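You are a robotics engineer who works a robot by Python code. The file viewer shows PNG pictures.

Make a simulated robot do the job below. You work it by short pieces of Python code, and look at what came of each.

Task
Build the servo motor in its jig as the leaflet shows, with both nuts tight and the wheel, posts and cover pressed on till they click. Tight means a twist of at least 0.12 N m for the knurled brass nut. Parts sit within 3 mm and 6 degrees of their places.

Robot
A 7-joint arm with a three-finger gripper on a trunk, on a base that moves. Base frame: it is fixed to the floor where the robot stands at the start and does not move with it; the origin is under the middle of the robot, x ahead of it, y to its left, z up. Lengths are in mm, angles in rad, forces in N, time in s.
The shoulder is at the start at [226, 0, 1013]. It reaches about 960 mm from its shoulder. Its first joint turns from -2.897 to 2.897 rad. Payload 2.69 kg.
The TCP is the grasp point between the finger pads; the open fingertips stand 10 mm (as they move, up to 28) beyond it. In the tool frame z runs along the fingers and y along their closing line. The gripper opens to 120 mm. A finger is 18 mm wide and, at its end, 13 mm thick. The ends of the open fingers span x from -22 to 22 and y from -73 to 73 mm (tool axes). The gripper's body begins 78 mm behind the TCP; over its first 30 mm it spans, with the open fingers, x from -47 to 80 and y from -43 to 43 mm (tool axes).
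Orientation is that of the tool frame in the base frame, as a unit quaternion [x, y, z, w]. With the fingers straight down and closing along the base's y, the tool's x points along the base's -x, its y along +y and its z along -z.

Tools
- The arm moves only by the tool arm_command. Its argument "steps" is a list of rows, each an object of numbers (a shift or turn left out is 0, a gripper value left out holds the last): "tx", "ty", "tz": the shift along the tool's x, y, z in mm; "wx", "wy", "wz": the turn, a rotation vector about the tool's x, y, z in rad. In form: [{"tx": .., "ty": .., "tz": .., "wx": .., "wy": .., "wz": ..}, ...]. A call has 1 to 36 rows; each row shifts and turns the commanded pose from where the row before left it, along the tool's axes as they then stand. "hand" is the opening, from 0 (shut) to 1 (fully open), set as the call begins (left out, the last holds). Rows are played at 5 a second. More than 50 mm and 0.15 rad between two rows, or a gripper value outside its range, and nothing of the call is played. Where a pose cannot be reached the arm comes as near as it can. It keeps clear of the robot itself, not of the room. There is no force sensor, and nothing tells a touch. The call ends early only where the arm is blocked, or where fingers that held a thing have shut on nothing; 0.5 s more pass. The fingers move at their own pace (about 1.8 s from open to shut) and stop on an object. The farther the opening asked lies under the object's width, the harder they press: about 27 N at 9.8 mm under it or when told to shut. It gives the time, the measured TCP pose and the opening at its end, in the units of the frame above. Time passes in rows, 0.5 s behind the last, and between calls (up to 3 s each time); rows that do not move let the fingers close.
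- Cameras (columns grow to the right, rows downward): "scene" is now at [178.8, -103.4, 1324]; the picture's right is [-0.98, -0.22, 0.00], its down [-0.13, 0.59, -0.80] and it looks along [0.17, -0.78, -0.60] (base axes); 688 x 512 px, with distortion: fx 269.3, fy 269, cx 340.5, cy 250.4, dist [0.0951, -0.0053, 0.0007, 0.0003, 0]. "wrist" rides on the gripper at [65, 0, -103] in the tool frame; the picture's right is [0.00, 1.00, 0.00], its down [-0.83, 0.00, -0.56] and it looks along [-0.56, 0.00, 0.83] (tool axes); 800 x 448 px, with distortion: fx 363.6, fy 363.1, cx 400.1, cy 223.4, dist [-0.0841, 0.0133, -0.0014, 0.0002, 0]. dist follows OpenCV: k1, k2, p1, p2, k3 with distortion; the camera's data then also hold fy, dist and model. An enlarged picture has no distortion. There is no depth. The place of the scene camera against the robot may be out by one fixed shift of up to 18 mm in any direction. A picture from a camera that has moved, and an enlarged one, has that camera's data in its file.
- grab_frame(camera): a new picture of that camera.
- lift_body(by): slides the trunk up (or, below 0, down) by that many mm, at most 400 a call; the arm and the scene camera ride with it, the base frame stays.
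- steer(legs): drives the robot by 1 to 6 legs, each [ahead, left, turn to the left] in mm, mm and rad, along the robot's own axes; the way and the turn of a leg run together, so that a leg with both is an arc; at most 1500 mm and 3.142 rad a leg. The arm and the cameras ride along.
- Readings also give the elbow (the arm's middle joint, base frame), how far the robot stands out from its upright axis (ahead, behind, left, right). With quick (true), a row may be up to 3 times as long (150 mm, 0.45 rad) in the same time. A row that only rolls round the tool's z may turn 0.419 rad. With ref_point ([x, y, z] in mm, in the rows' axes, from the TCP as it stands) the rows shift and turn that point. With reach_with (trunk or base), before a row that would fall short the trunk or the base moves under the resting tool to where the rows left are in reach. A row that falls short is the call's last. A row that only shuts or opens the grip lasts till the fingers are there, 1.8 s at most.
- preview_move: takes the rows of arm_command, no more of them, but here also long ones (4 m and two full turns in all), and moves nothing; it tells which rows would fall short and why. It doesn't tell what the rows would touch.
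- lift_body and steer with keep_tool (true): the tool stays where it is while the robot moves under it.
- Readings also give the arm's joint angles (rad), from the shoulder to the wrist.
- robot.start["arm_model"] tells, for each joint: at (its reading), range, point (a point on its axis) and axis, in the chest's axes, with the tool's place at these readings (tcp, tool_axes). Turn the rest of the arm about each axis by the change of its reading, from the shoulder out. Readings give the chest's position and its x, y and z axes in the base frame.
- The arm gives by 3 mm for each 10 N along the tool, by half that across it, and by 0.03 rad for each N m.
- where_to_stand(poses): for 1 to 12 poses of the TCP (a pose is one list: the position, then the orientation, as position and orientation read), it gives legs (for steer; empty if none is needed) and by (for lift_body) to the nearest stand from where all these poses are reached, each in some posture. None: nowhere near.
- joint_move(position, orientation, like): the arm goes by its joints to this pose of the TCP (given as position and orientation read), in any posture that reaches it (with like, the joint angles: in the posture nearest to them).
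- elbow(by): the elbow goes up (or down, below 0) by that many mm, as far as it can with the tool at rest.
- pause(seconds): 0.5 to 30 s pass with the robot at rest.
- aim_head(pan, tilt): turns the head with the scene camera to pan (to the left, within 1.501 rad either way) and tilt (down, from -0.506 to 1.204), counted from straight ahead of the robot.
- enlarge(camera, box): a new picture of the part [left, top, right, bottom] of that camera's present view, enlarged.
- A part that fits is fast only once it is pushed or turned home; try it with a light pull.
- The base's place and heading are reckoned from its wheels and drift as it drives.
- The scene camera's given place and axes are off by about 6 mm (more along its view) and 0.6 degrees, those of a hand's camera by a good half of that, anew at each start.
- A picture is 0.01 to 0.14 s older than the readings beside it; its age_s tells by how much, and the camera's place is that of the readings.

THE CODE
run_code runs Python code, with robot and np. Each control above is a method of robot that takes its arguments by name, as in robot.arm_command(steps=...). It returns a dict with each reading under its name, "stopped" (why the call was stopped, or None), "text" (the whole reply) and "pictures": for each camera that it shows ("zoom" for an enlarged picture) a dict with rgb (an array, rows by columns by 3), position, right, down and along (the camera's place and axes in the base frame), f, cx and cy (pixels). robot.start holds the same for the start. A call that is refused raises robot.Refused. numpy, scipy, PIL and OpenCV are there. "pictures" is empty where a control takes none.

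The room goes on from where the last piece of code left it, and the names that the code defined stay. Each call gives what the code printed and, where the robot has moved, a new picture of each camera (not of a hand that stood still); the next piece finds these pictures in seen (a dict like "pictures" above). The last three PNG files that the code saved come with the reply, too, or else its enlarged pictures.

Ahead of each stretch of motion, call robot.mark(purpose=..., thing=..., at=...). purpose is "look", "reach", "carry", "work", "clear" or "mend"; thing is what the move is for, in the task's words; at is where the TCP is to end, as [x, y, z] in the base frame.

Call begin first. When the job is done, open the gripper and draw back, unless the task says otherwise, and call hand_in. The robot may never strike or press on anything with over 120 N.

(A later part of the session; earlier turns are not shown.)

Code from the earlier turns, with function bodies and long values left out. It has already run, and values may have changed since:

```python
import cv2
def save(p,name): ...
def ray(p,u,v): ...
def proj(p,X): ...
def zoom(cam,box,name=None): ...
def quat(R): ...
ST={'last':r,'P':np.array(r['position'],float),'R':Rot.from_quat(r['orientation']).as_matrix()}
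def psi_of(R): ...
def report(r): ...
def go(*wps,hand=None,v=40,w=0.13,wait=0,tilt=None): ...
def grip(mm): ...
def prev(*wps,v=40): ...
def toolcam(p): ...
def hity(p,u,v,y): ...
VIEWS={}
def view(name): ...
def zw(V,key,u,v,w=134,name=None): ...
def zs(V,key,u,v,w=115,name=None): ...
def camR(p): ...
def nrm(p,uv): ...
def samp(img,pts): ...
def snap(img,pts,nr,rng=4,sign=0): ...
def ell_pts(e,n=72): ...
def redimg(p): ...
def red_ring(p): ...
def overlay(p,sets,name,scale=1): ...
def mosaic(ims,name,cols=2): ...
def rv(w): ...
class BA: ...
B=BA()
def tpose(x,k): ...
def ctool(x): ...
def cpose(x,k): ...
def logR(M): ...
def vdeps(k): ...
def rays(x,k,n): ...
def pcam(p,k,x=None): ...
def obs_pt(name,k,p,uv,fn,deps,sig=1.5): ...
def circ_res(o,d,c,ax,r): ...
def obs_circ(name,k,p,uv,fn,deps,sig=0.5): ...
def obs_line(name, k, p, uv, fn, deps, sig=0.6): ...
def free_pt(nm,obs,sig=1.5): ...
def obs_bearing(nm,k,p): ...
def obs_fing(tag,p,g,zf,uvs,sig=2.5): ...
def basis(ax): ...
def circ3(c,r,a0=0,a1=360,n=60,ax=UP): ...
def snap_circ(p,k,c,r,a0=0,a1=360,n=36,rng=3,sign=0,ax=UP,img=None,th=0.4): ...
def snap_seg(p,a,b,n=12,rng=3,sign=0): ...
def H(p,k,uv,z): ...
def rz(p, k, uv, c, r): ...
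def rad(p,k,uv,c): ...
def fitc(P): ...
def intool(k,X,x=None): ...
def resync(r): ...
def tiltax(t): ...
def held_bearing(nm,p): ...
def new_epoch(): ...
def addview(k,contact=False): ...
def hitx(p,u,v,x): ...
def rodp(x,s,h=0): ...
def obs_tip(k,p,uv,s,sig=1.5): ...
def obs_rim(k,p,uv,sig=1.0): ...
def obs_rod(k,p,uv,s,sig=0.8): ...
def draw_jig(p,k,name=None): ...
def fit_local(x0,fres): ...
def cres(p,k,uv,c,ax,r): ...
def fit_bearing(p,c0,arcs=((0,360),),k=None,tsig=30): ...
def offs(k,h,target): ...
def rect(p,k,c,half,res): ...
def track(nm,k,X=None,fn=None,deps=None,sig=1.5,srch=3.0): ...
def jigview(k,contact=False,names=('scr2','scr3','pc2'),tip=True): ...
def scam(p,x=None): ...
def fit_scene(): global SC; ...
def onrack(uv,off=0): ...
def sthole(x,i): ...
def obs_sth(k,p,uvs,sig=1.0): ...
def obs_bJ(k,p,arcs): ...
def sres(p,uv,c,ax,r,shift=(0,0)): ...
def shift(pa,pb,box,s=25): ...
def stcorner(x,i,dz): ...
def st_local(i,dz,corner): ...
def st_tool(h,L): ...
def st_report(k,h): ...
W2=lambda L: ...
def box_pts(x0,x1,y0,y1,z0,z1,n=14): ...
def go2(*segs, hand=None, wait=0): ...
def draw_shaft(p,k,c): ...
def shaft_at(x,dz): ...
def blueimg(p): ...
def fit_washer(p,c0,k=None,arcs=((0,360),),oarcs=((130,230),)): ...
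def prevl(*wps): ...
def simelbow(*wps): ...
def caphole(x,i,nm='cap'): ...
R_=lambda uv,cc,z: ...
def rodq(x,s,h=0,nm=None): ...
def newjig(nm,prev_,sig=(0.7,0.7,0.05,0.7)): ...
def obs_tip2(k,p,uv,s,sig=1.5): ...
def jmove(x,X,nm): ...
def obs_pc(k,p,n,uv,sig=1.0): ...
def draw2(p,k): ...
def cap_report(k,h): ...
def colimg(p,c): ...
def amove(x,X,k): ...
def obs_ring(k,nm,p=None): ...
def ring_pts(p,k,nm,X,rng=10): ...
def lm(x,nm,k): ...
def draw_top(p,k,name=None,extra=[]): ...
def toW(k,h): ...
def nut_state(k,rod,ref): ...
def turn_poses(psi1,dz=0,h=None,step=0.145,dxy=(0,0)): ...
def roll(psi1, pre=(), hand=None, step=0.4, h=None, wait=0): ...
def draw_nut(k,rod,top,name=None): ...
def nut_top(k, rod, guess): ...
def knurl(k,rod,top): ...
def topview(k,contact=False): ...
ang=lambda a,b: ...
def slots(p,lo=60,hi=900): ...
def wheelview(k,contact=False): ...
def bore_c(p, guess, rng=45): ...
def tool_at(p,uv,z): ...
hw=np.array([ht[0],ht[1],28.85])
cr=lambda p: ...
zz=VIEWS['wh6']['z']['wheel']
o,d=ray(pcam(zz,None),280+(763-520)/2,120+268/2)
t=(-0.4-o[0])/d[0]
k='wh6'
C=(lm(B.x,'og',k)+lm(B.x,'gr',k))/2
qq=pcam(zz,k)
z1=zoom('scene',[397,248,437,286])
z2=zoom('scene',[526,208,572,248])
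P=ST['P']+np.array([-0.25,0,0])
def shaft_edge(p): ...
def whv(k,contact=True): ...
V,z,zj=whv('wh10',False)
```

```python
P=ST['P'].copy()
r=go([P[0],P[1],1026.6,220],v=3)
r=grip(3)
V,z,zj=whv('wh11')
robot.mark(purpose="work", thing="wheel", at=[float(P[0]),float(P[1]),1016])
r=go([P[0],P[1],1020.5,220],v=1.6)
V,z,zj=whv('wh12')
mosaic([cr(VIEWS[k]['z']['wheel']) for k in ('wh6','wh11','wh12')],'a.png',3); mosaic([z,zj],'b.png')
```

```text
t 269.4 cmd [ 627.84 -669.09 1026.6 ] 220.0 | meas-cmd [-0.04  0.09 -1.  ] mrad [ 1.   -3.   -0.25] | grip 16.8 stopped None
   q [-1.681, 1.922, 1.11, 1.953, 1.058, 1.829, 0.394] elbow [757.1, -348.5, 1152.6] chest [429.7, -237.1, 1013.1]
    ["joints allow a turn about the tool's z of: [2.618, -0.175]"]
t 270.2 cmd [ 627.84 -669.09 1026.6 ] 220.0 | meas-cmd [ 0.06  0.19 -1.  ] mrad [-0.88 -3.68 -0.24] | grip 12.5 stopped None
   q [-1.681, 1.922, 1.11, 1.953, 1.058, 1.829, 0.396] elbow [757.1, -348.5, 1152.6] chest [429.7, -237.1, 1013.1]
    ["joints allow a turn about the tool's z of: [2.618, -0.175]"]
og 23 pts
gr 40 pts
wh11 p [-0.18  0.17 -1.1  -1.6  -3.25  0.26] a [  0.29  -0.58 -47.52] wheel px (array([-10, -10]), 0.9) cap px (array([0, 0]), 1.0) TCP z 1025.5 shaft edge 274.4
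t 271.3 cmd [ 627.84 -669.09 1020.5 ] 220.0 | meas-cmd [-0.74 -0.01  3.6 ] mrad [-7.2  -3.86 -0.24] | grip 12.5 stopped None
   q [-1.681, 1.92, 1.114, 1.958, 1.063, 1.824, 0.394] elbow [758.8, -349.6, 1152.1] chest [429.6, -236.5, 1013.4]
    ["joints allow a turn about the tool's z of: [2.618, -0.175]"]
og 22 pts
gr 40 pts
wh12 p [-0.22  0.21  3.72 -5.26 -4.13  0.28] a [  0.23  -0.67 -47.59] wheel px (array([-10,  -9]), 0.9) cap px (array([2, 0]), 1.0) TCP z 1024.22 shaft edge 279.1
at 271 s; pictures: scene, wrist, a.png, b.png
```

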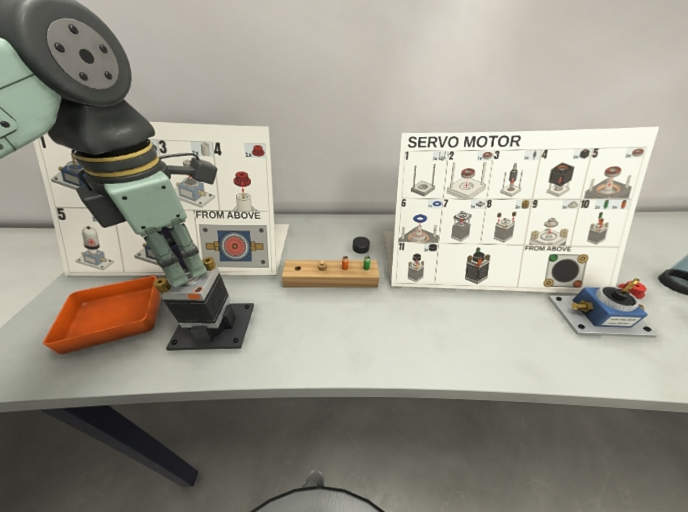

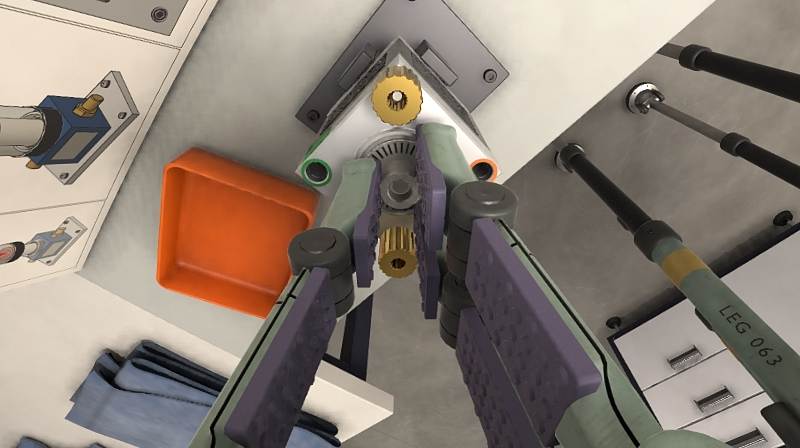

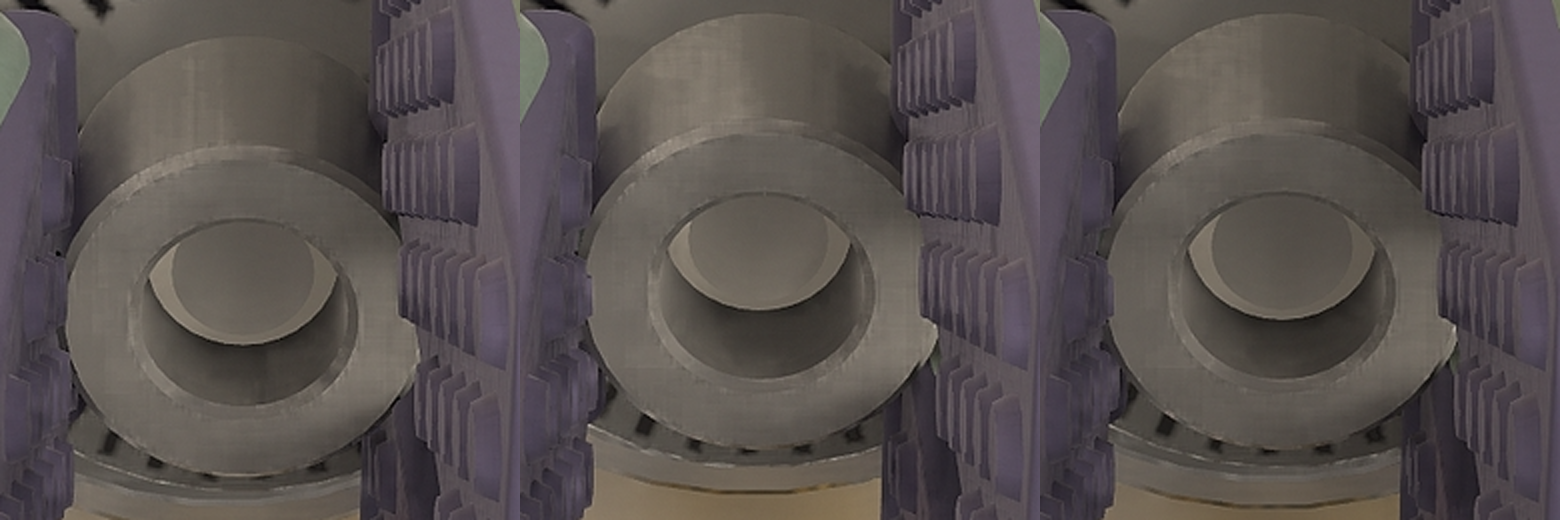

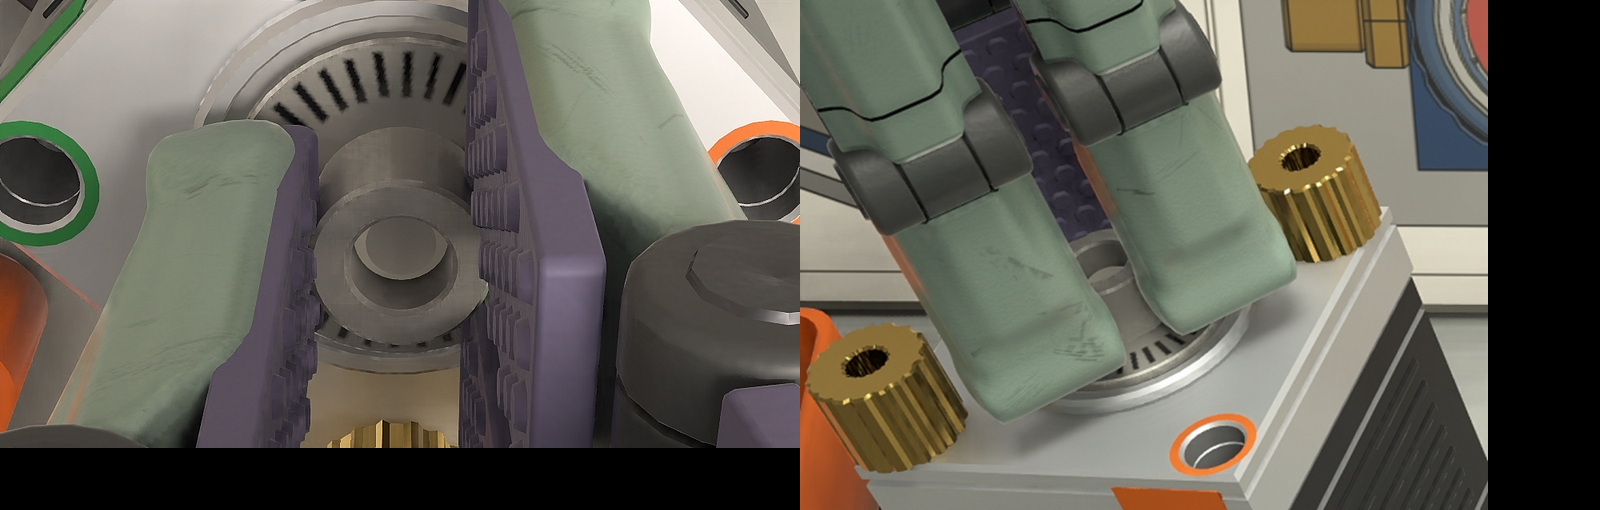

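```python
r=go([P[0],P[1],1014.5,220],v=1.6)
V,z,zj=whv('wh13')
def depth_px(p):
    g=cv2.cvtColor(p['rgb'],cv2.COLOR_RGB2GRAY).astype(float)[:,395:409].mean(1); d=np.gradient(g); e=shaft_edge(p); i0=int(e)+15; i=i0+np.argmax(d[i0:i0+42]); a,b,c=d[i-1:i+2]; return round(i+0.5*(a-c)/(a-2*b+c)-e,1)
print({k:depth_px(VIEWS[k]['z']['wheel']) for k in ('wh5','wh6','wh7','wh9','wh10','wh11','wh12','wh13')})
mosaic([cr(VIEWS[k]['z']['wheel']) for k in ('wh11','wh12','wh13')],'a.png',3); mosaic([z,zj],'b.png')
```

```text
t 272.6 cmd [ 627.84 -669.09 1014.5 ] 220.0 | meas-cmd [-1.14  1.39  8.7 ] mrad [-9.08 -4.54  2.33] | grip 12.5 stopped None
   q [-1.682, 1.916, 1.114, 1.963, 1.066, 1.82, 0.393] elbow [760.4, -348.9, 1150.5] chest [429.7, -236.4, 1014.2]
    ["joints allow a turn about the tool's z of: [2.618, -0.175]"]
og 20 pts
gr 40 pts
wh13 p [-0.71  0.94  8.58 -8.93 -4.92  0.98] a [  0.26  -0.49 -46.8 ] wheel px (array([-10,  -5]), 0.9) cap px (array([ 3, -1]), 0.99) TCP z 1023.08 shaft edge 284.9
{'wh5': np.float64(45.5), 'wh6': np.float64(30.8), 'wh7': np.float64(49.6), 'wh9': np.float64(40.1), 'wh10': np.float64(35.3), 'wh11': np.float64(34.5), 'wh12': np.float64(29.8), 'wh13': np.float64(29.4)}
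at 273 s; pictures: scene, wrist, a.png, b.png
```

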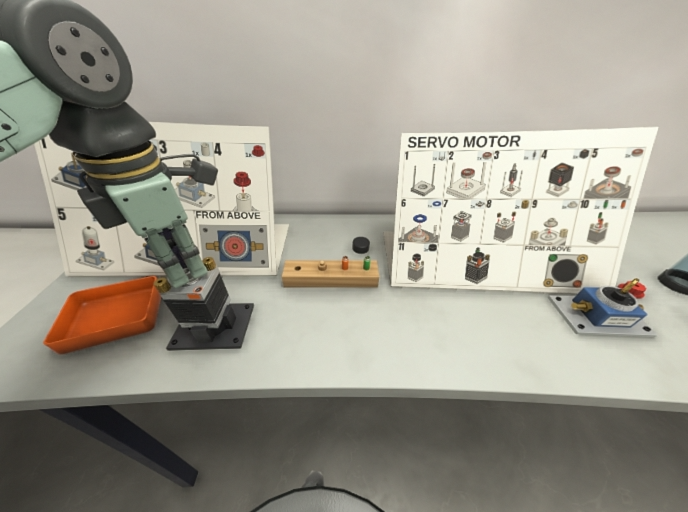

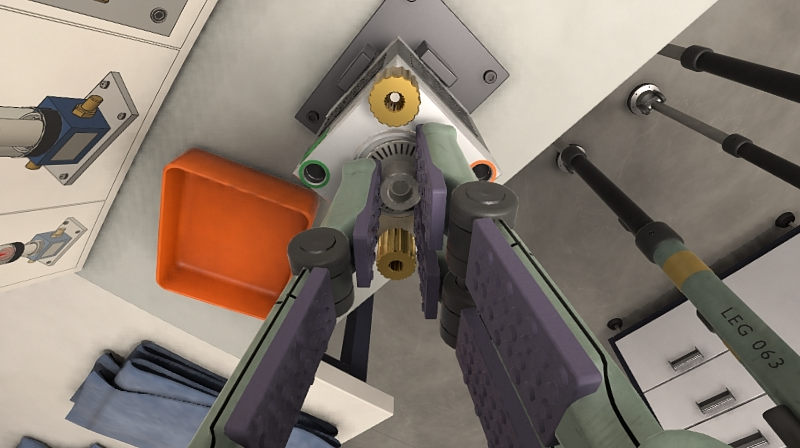

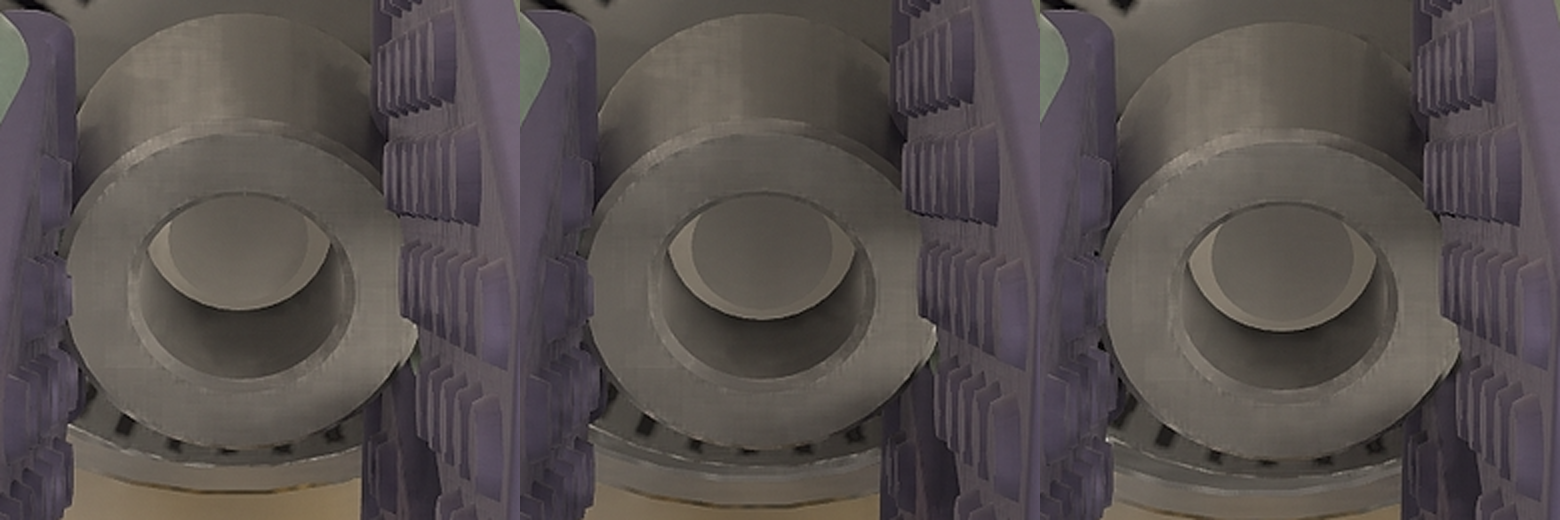

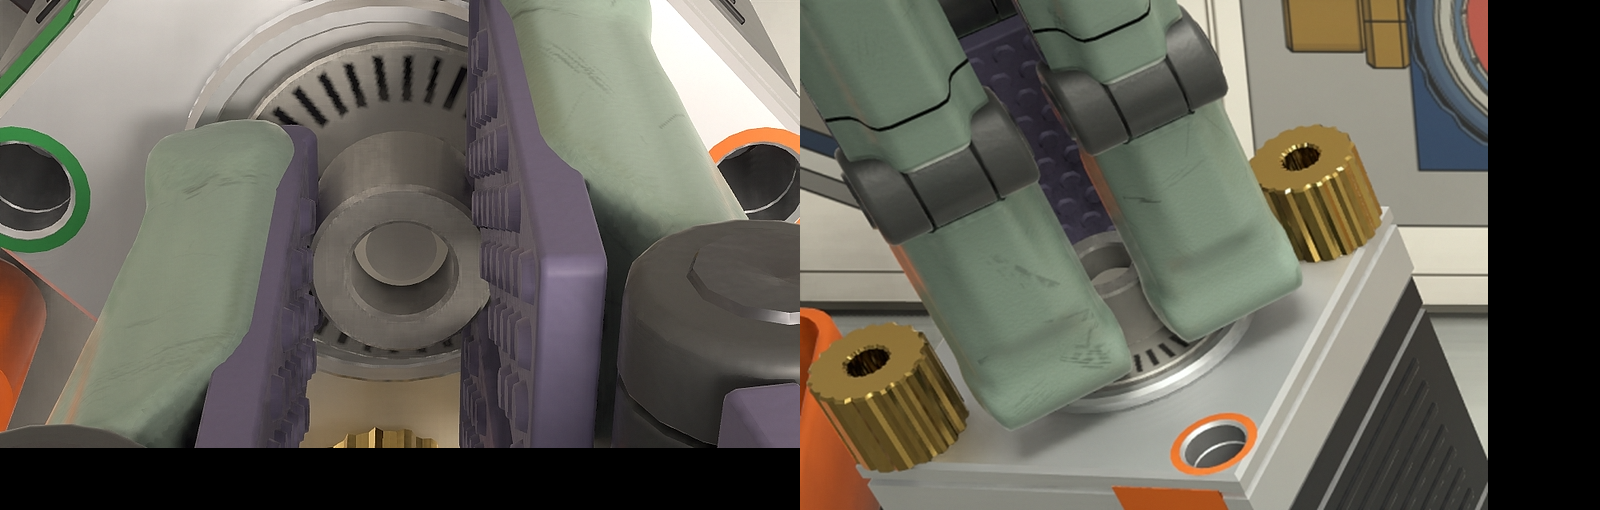

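```python
robot.mark(purpose="work", thing="wheel", at=[float(P[0]),float(P[1]),1024.6])
r=go([P[0],P[1],1023.0,220],v=3)
V,z,zj=whv('wh14'); print(depth_px(z))
r=go([P[0],P[1],1024.6,220],v=3)
V,z,zj=whv('wh15'); print(depth_px(z))
mosaic([cr(VIEWS[k]['z']['wheel']) for k in ('wh13','wh14','wh15')],'a.png',3); mosaic([z,zj],'b.png')
```

```text
t 273.7 cmd [ 627.84 -669.09 1023.  ] 220.0 | meas-cmd [-0.94  0.99  0.  ] mrad [-3.44 -2.49 -0.24] | grip 12.5 stopped None
   q [-1.682, 1.918, 1.114, 1.96, 1.063, 1.826, 0.393] elbow [760.4, -348.9, 1150.5] chest [429.2, -237.5, 1013.6]
    ["joints allow a turn about the tool's z of: [2.618, -0.175]"]
og 20 pts
gr 40 pts
wh14 p [-0.75  0.71 -0.19 -4.06 -3.4  -0.07] a [  0.05  -0.39 -47.25] wheel px (array([-10,  -3]), 0.9) cap px (array([ 0, -1]), 0.99) TCP z 1022.81 shaft edge 286.9
30.2
t 274.7 cmd [ 627.84 -669.09 1024.6 ] 220.0 | meas-cmd [ 0.16 -0.71 -0.7 ] mrad [-1.56 -1.81 -0.24] | grip 12.5 stopped None
   q [-1.681, 1.918, 1.112, 1.957, 1.061, 1.827, 0.393] elbow [760.4, -348.9, 1150.5] chest [429.2, -237.7, 1013.7]
    ["joints allow a turn about the tool's z of: [2.618, -0.175]"]
og 22 pts
gr 40 pts
wh15 p [-0.1   0.09 -1.11 -1.16 -1.64  0.17] a [  0.48  -0.68 -47.97] wheel px (array([-10,  -3]), 0.91) cap px (array([-1,  0]), 0.99) TCP z 1023.49 shaft edge 286.9
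30.3
at 275 s; pictures: scene, wrist, a.png, b.png
```

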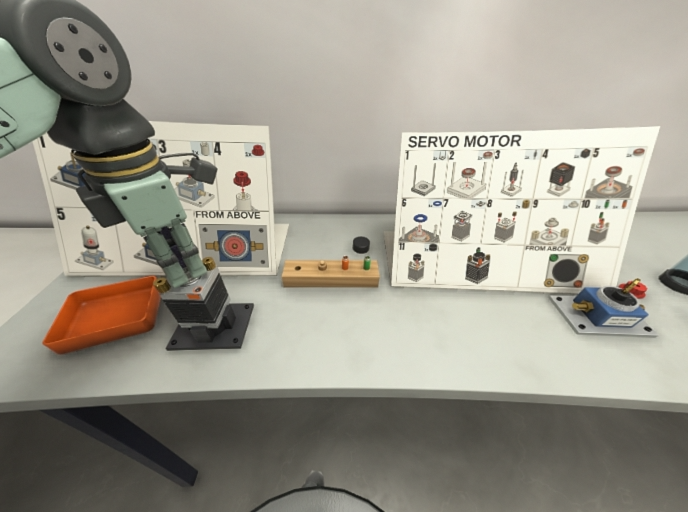

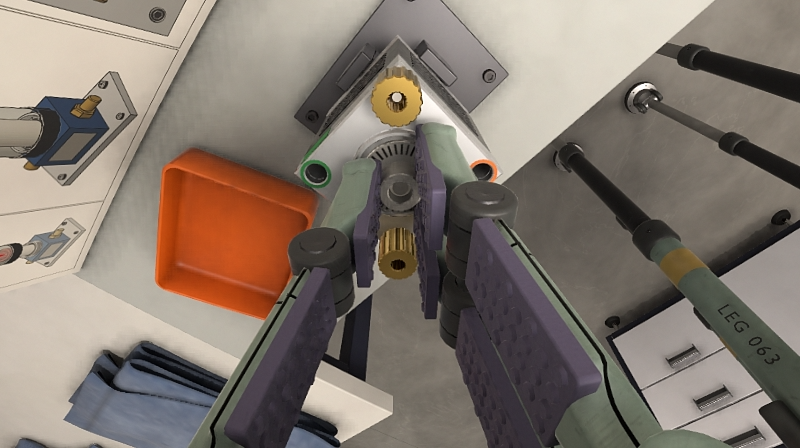

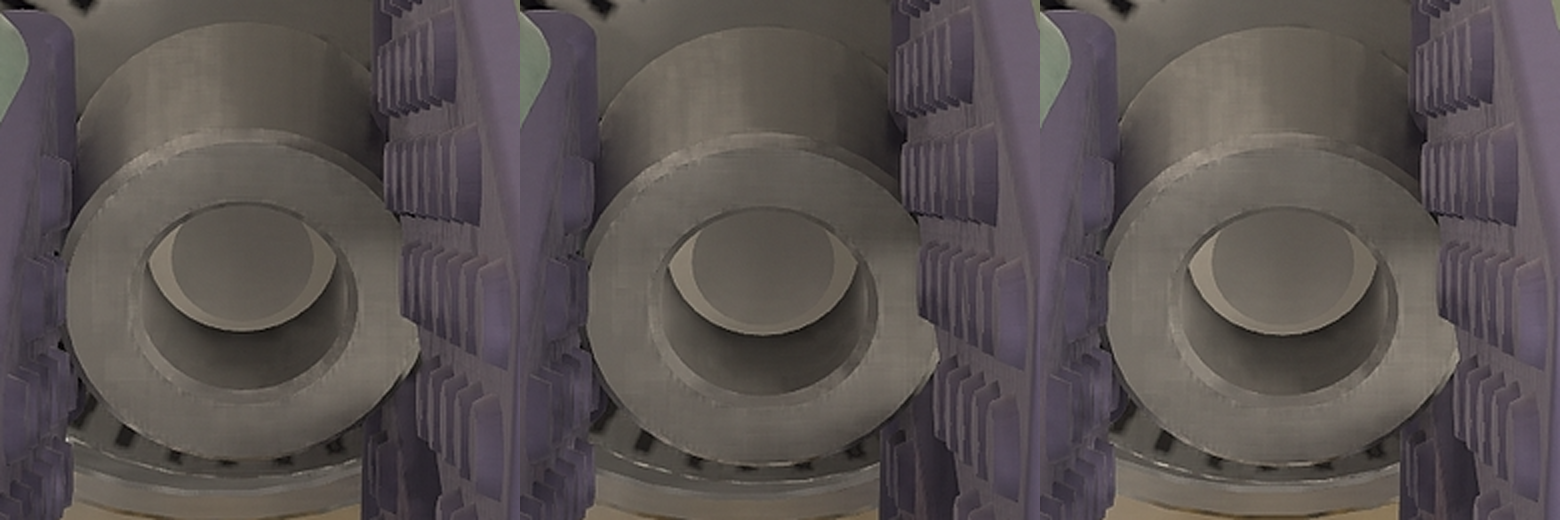

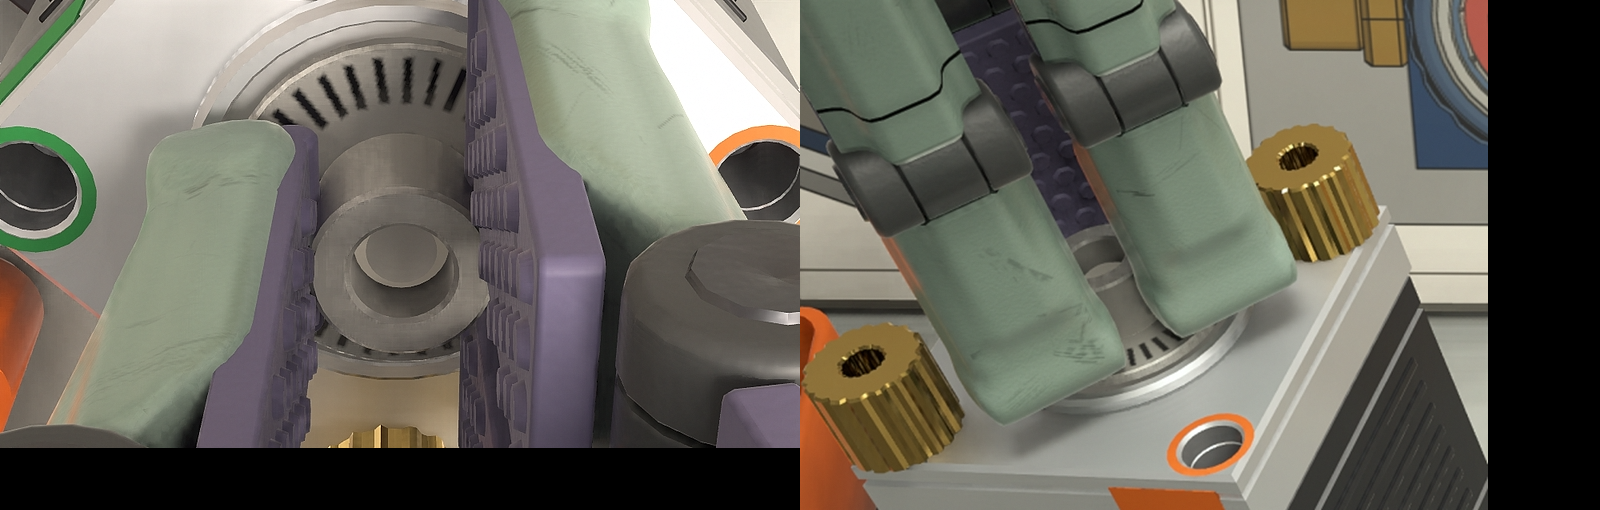

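```python
r=go([P[0],P[1],1025.5,220],v=3)
V,z,zj=whv('wh16'); print(depth_px(z))
mosaic([cr(VIEWS[k]['z']['wheel']) for k in ('wh14','wh15','wh16')],'a.png',3); mosaic([z,zj],'b.png')
```

```text
t 275.7 cmd [ 627.84 -669.09 1025.5 ] 220.0 | meas-cmd [-0.84 -0.51  1.8 ] mrad [-0.88 -3.68 -0.24] | grip 12.5 stopped None
   q [-1.679, 1.923, 1.108, 1.95, 1.058, 1.833, 0.396] elbow [757.4, -350.1, 1151.9] chest [429.2, -237.6, 1013.9]
    ["joints allow a turn about the tool's z of: [2.618, -0.175]"]
og 24 pts
gr 40 pts
wh16 p [-0.18 -0.09  1.67 -2.17 -4.21  0.38] a [  0.28  -0.68 -47.43] wheel px (array([-10,  -4]), 0.88) cap px (array([0, 1]), 0.99) TCP z 1027.17 shaft edge 265.1
52.1
at 276 s; pictures: scene, wrist, a.png, b.png
```

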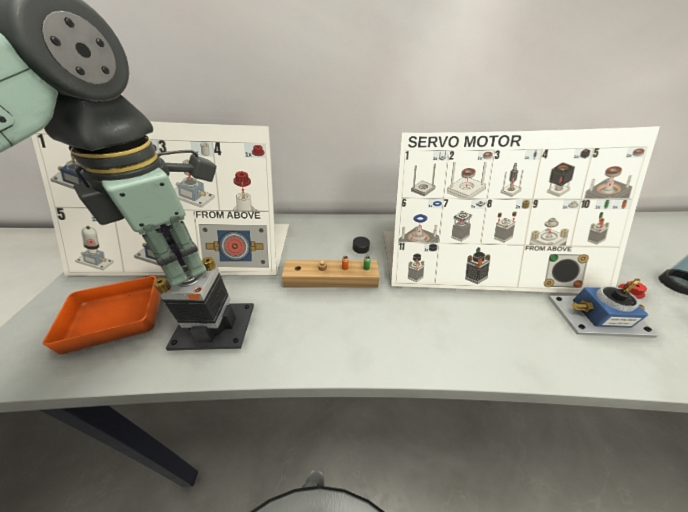

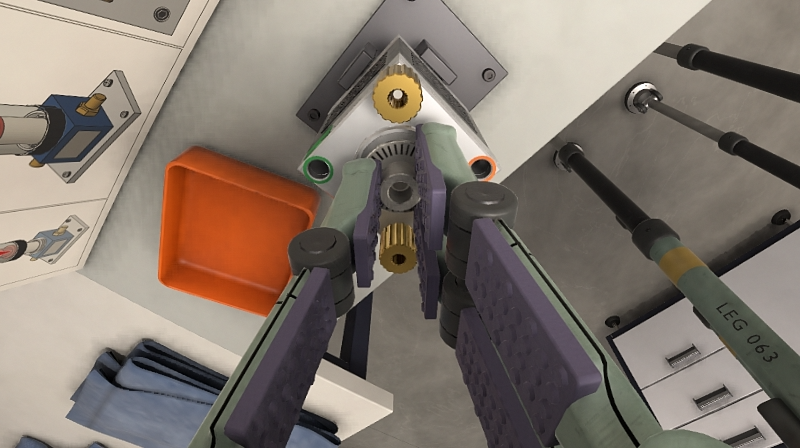

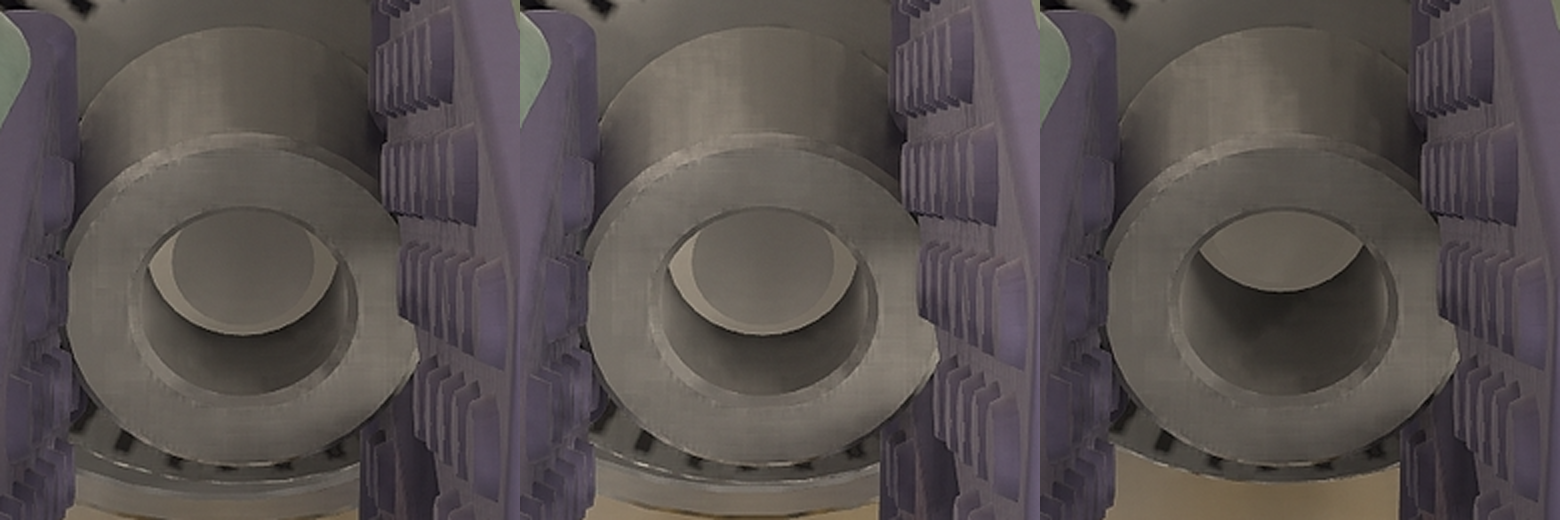

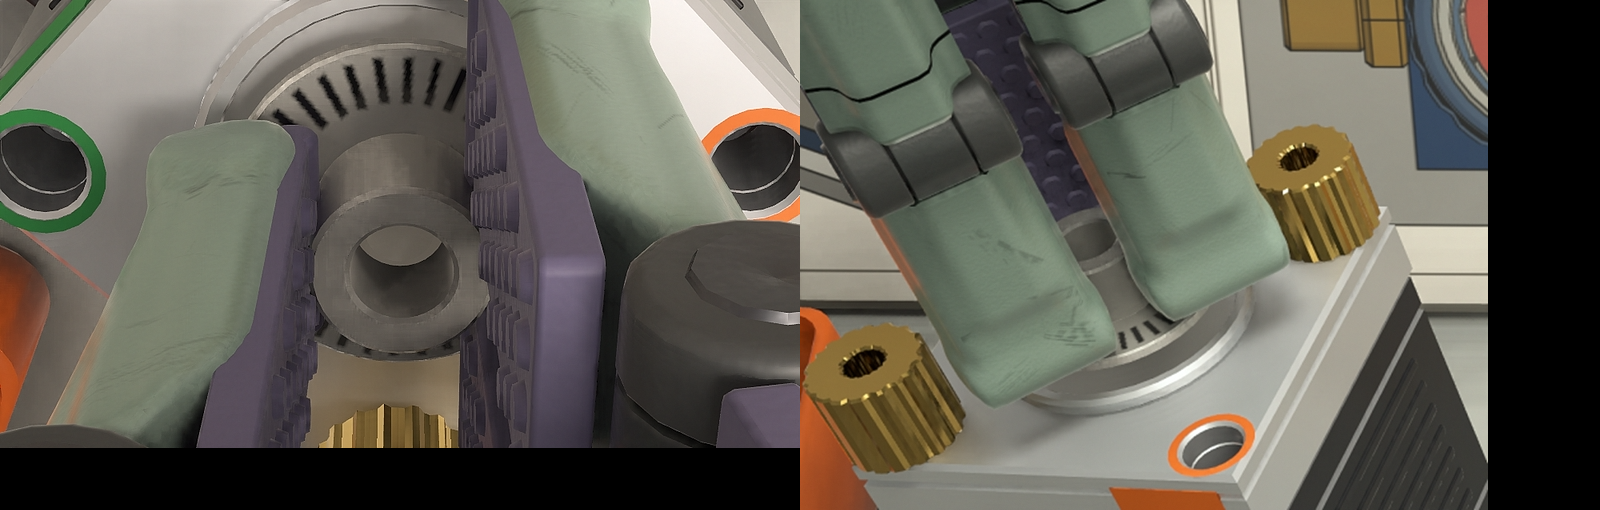

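```python
robot.mark(purpose="mend", thing="wheel", at=[float(P[0]),float(P[1]),1018])
r=go([P[0],P[1],1034.5,220],v=4)
V=topview('wh17'); hw=np.array([-0.33,0.86,29.5]); print(B.x['p_wh17'],B.x['a_wh17'],toW('wh17',hw),offs('wh17',hw,lm(B.x,'sh2','wh17')))
o=offs('wh17',hw,lm(B.x,'sh2','wh17'))
if np.linalg.norm(o[:2])<0.9:
    robot.mark(purpose="work", thing="wheel", at=[float(P[0]),float(P[1]),1018])
    r=go2(([[P[0],P[1],1025.5,220]],3),([[P[0],P[1],1017.5,220]],1.8))
    V,z,zj=whv('wh18'); print(depth_px(z)); mosaic([z,zj],'b.png')
```

```text
t 277.5 cmd [ 627.84 -669.09 1034.5 ] 220.0 | meas-cmd [ 0.16 -0.81 -0.5 ] mrad [-1.56 -1.81 -0.24] | grip 12.5 stopped None
   q [-1.676, 1.93, 1.1, 1.937, 1.049, 1.843, 0.4] elbow [755.7, -351.6, 1156.7] chest [429.2, -237.5, 1013.8]
    ["joints allow a turn about the tool's z of: [2.618, 0.0]"]
og 29 pts
gr 40 pts
[-0.03  0.05 -0.8  -1.82 -2.35 -0.97] [  0.19  -0.5  -48.83] [ 627.49 -668.25 1004.19] [-0.27  0.07 -1.28]
t 279.5 cmd [ 627.84 -669.09 1017.5 ] 220.0 | meas-cmd [-0.34  0.79  5.1 ] mrad [-7.21 -3.86 -2.11] | grip 12.5 stopped None
   q [-1.682, 1.915, 1.114, 1.962, 1.066, 1.824, 0.393] elbow [759.7, -350.2, 1150.7] chest [429.4, -236.7, 1013.5]
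    ["joints allow a turn about the tool's z of: [2.618, -0.175]"]
og 21 pts
gr 40 pts
wh18 p [-0.36  0.83  5.22 -7.08 -4.31 -1.82] a [  0.23  -0.45 -49.24] wheel px (array([-10,  -3]), 0.9) cap px (array([2, 0]), 1.0) TCP z 1022.72 shaft edge 287.1
30.1
at 280 s; pictures: scene, wrist, b.png
```

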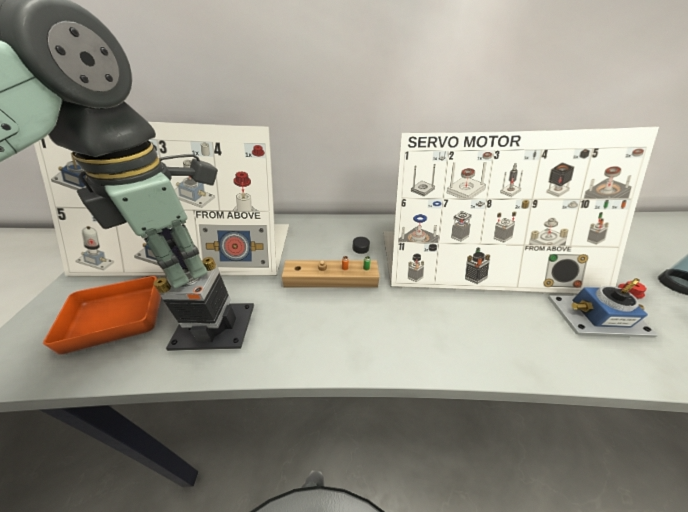

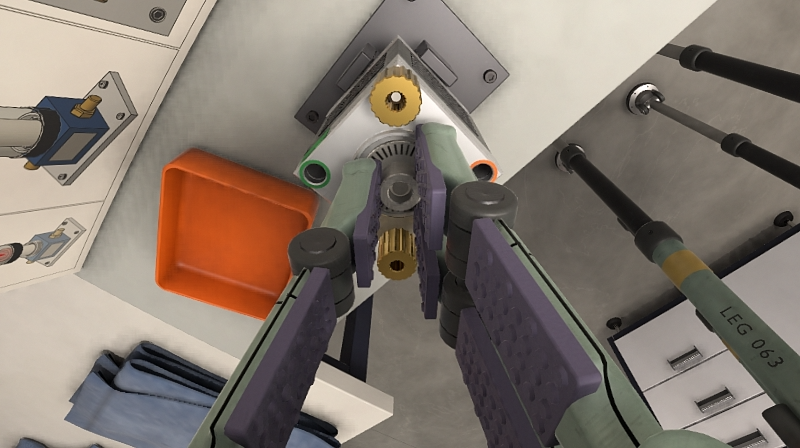

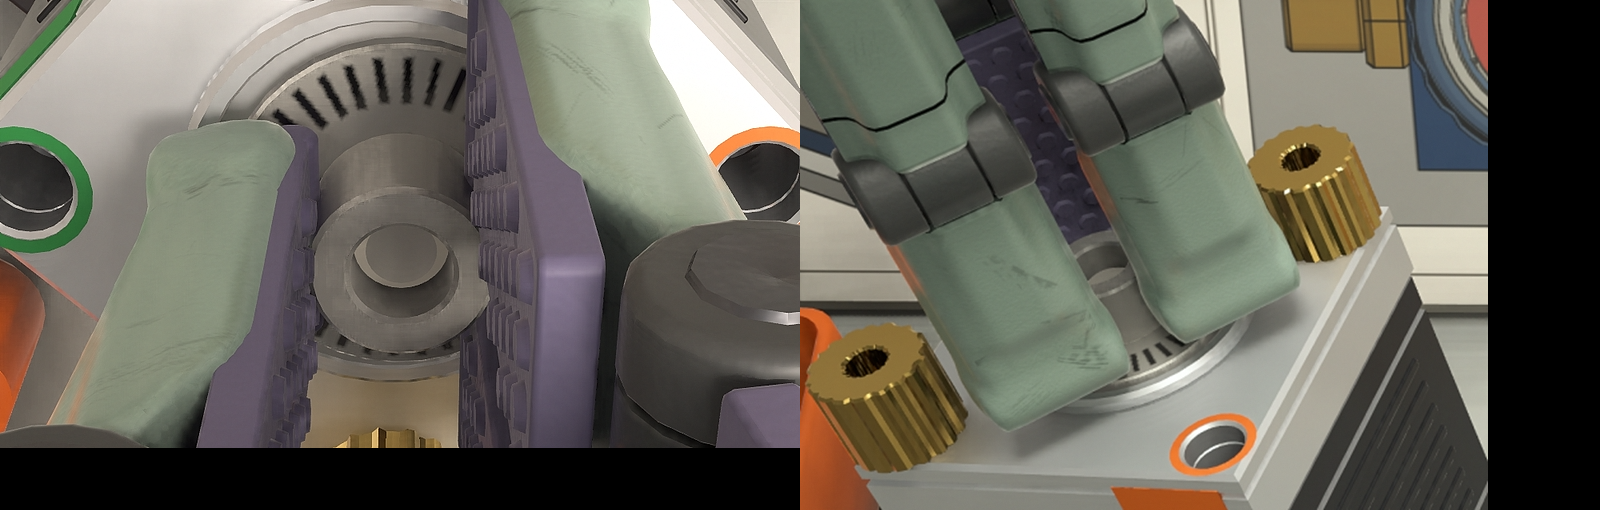

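```python
robot.mark(purpose="work", thing="wheel", at=[float(P[0]),float(P[1]),1024.2])
r=go([P[0],P[1],1024.2,220],v=2.2)
V,z,zj=whv('wh19'); print(depth_px(z)); mosaic([z,zj],'b.png')
print(shift(VIEWS['wh18']['z']['s_jig'],zj,(380,190,480,300)))
mosaic([VIEWS[k]['z'][n] for k in VIEWS for n in VIEWS[k]['z'] if any(s in n for s in ('post','cover','green','orange'))],'a.png')
print([(k,n) for k in VIEWS for n in VIEWS[k]['z'] if any(s in n for s in ('post','cover','green','orange'))])
```

```text
t 280.4 cmd [ 627.84 -669.09 1024.2 ] 220.0 | meas-cmd [-0.04  0.59 -1.5 ] mrad [-6.   -1.29 -0.24] | grip 12.5 stopped None
   q [-1.681, 1.915, 1.112, 1.958, 1.063, 1.827, 0.394] elbow [758.7, -348.1, 1150.1] chest [430.4, -236.5, 1011.9]
    ["joints allow a turn about the tool's z of: [2.618, -0.175]"]
og 22 pts
gr 40 pts
wh19 p [-0.19  0.6  -1.45 -4.6  -1.96  0.19] a [  0.08  -0.5  -46.69] wheel px (array([-10,  -3]), 0.9) cap px (array([-1, -1]), 0.99) TCP z 1022.75 shaft edge 287.0
30.3
(array([-4, -2]), 0.99)
[('v1', 'orange'), ('s1', 'green'), ('s1', 'orange'), ('s1', 's_cover'), ('b1', 'orange'), ('c6', 'orange'), ('c6', 'green'), ('n7', 'cover'), ('n7', 'posts'), ('m1', 'cover')]
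at 280 s; pictures: scene, wrist, b.png
```

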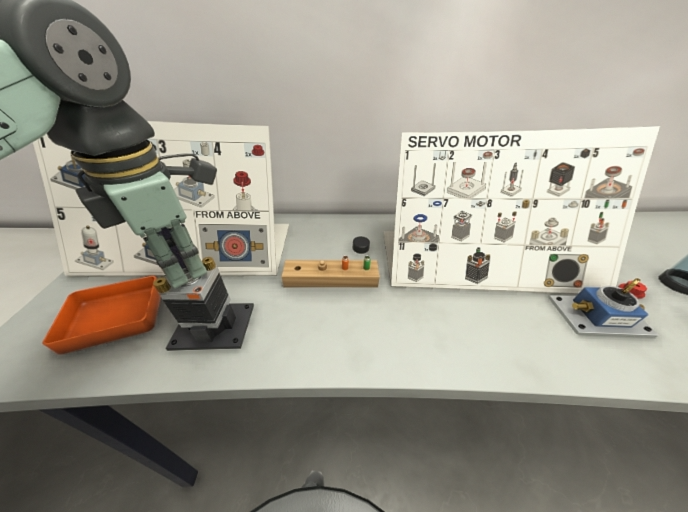

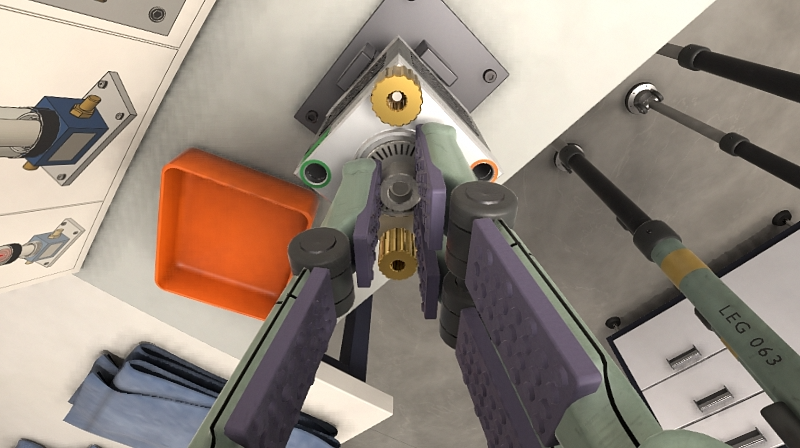

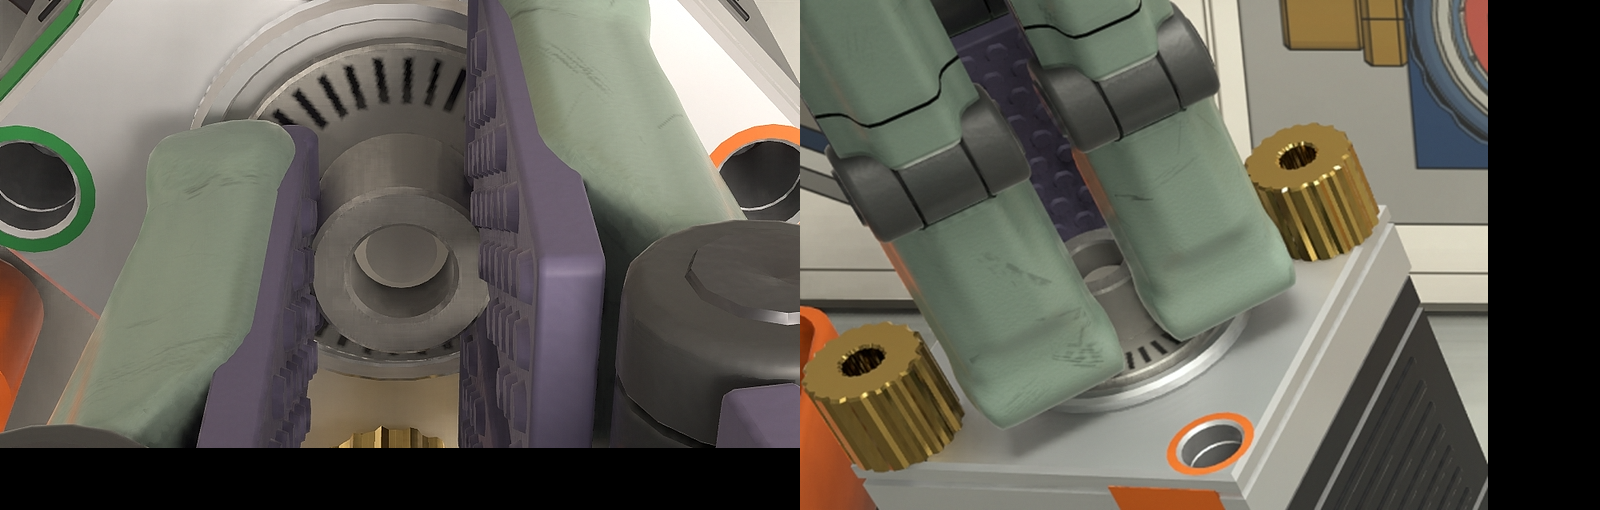

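```python
robot.mark(purpose="clear", thing="wheel", at=[float(P[0]),float(P[1]),1060])
r=grip(25)
V,z,zj=whv('wh20',False); print(depth_px(z)); 
zp=zs(V,'posts',356,262,60); zb=zs(V,'base',205,325,80)
mosaic([z,zj,zp,zb],'b.png')
mosaic([VIEWS['s1']['z']['green'],VIEWS['s1']['z']['orange'],VIEWS['b1']['z']['orange'],VIEWS['n7']['z']['posts'],VIEWS['v1']['z']['orange']],'a.png')
for k in ('v1','s1','b1','n7','m1'): print(k,VIEWS[k]['Pc'],psi_of(VIEWS[k]['Rc']),B.x.get('p_'+k),VIEWS[k]['q'])
```

```text
t 281.2 cmd [ 627.84 -669.09 1024.2 ] 220.0 | meas-cmd [ 0.06  0.79 -1.3 ] mrad [-1.56 -1.81 -0.24] | grip 24.7 stopped None
   q [-1.681, 1.916, 1.114, 1.957, 1.063, 1.829, 0.393] elbow [757.0, -350.2, 1148.4] chest [430.4, -236.4, 1012.1]
    ["joints allow a turn about the tool's z of: [2.618, -0.175]"]
og hidden
gr 28 pts
wh20 p [ 0.11  0.68 -1.12 -0.82 -2.22 -0.45] a [  0.34  -0.64 -48.95] wheel px (array([-17,  -5]), 0.78) cap px (array([0, 0]), 0.99) TCP z 1023.08 shaft edge 284.8
30.4
v1 [ 390. -645. 1020.] -168.00000000000006 [ 2.02  0.69 -0.72  1.   -0.86  1.57] [-1.166, 1.909, 0.981, 2.185, 0.939, 1.812, 0.106]
s1 [ 389.56 -629.53  968.  ] 164.53953165067395 [ 0.19  0.5  -2.24  0.41  1.25 -4.39] [-1.216, 1.88, 1.068, 2.33, 1.0, 1.689, 0.562]
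b1 [ 454. -885. 1005.] -168.00023554148376 [-1.36  0.24 -1.88  5.37  1.03  0.23] [-0.871, 1.976, 1.436, 1.407, 1.18, 1.758, 0.707]
n7 [ 651.09 -646.48 1025.36] 82.00002753813207 [-0.49  0.08  1.26  2.16 -4.24 -0.12] [-1.733, 1.861, 1.065, 1.965, 1.087, 1.899, 2.84]
m1 [ 348.57 -980.94  917.06] -2.9946614522231902 [-0.22 -0.21 -1.29  2.72 -2.11  2.59] [-0.501, 1.871, 1.653, 1.112, 1.307, 1.581, -2.18]
at 281 s; pictures: scene, wrist, b.png, a.png
```

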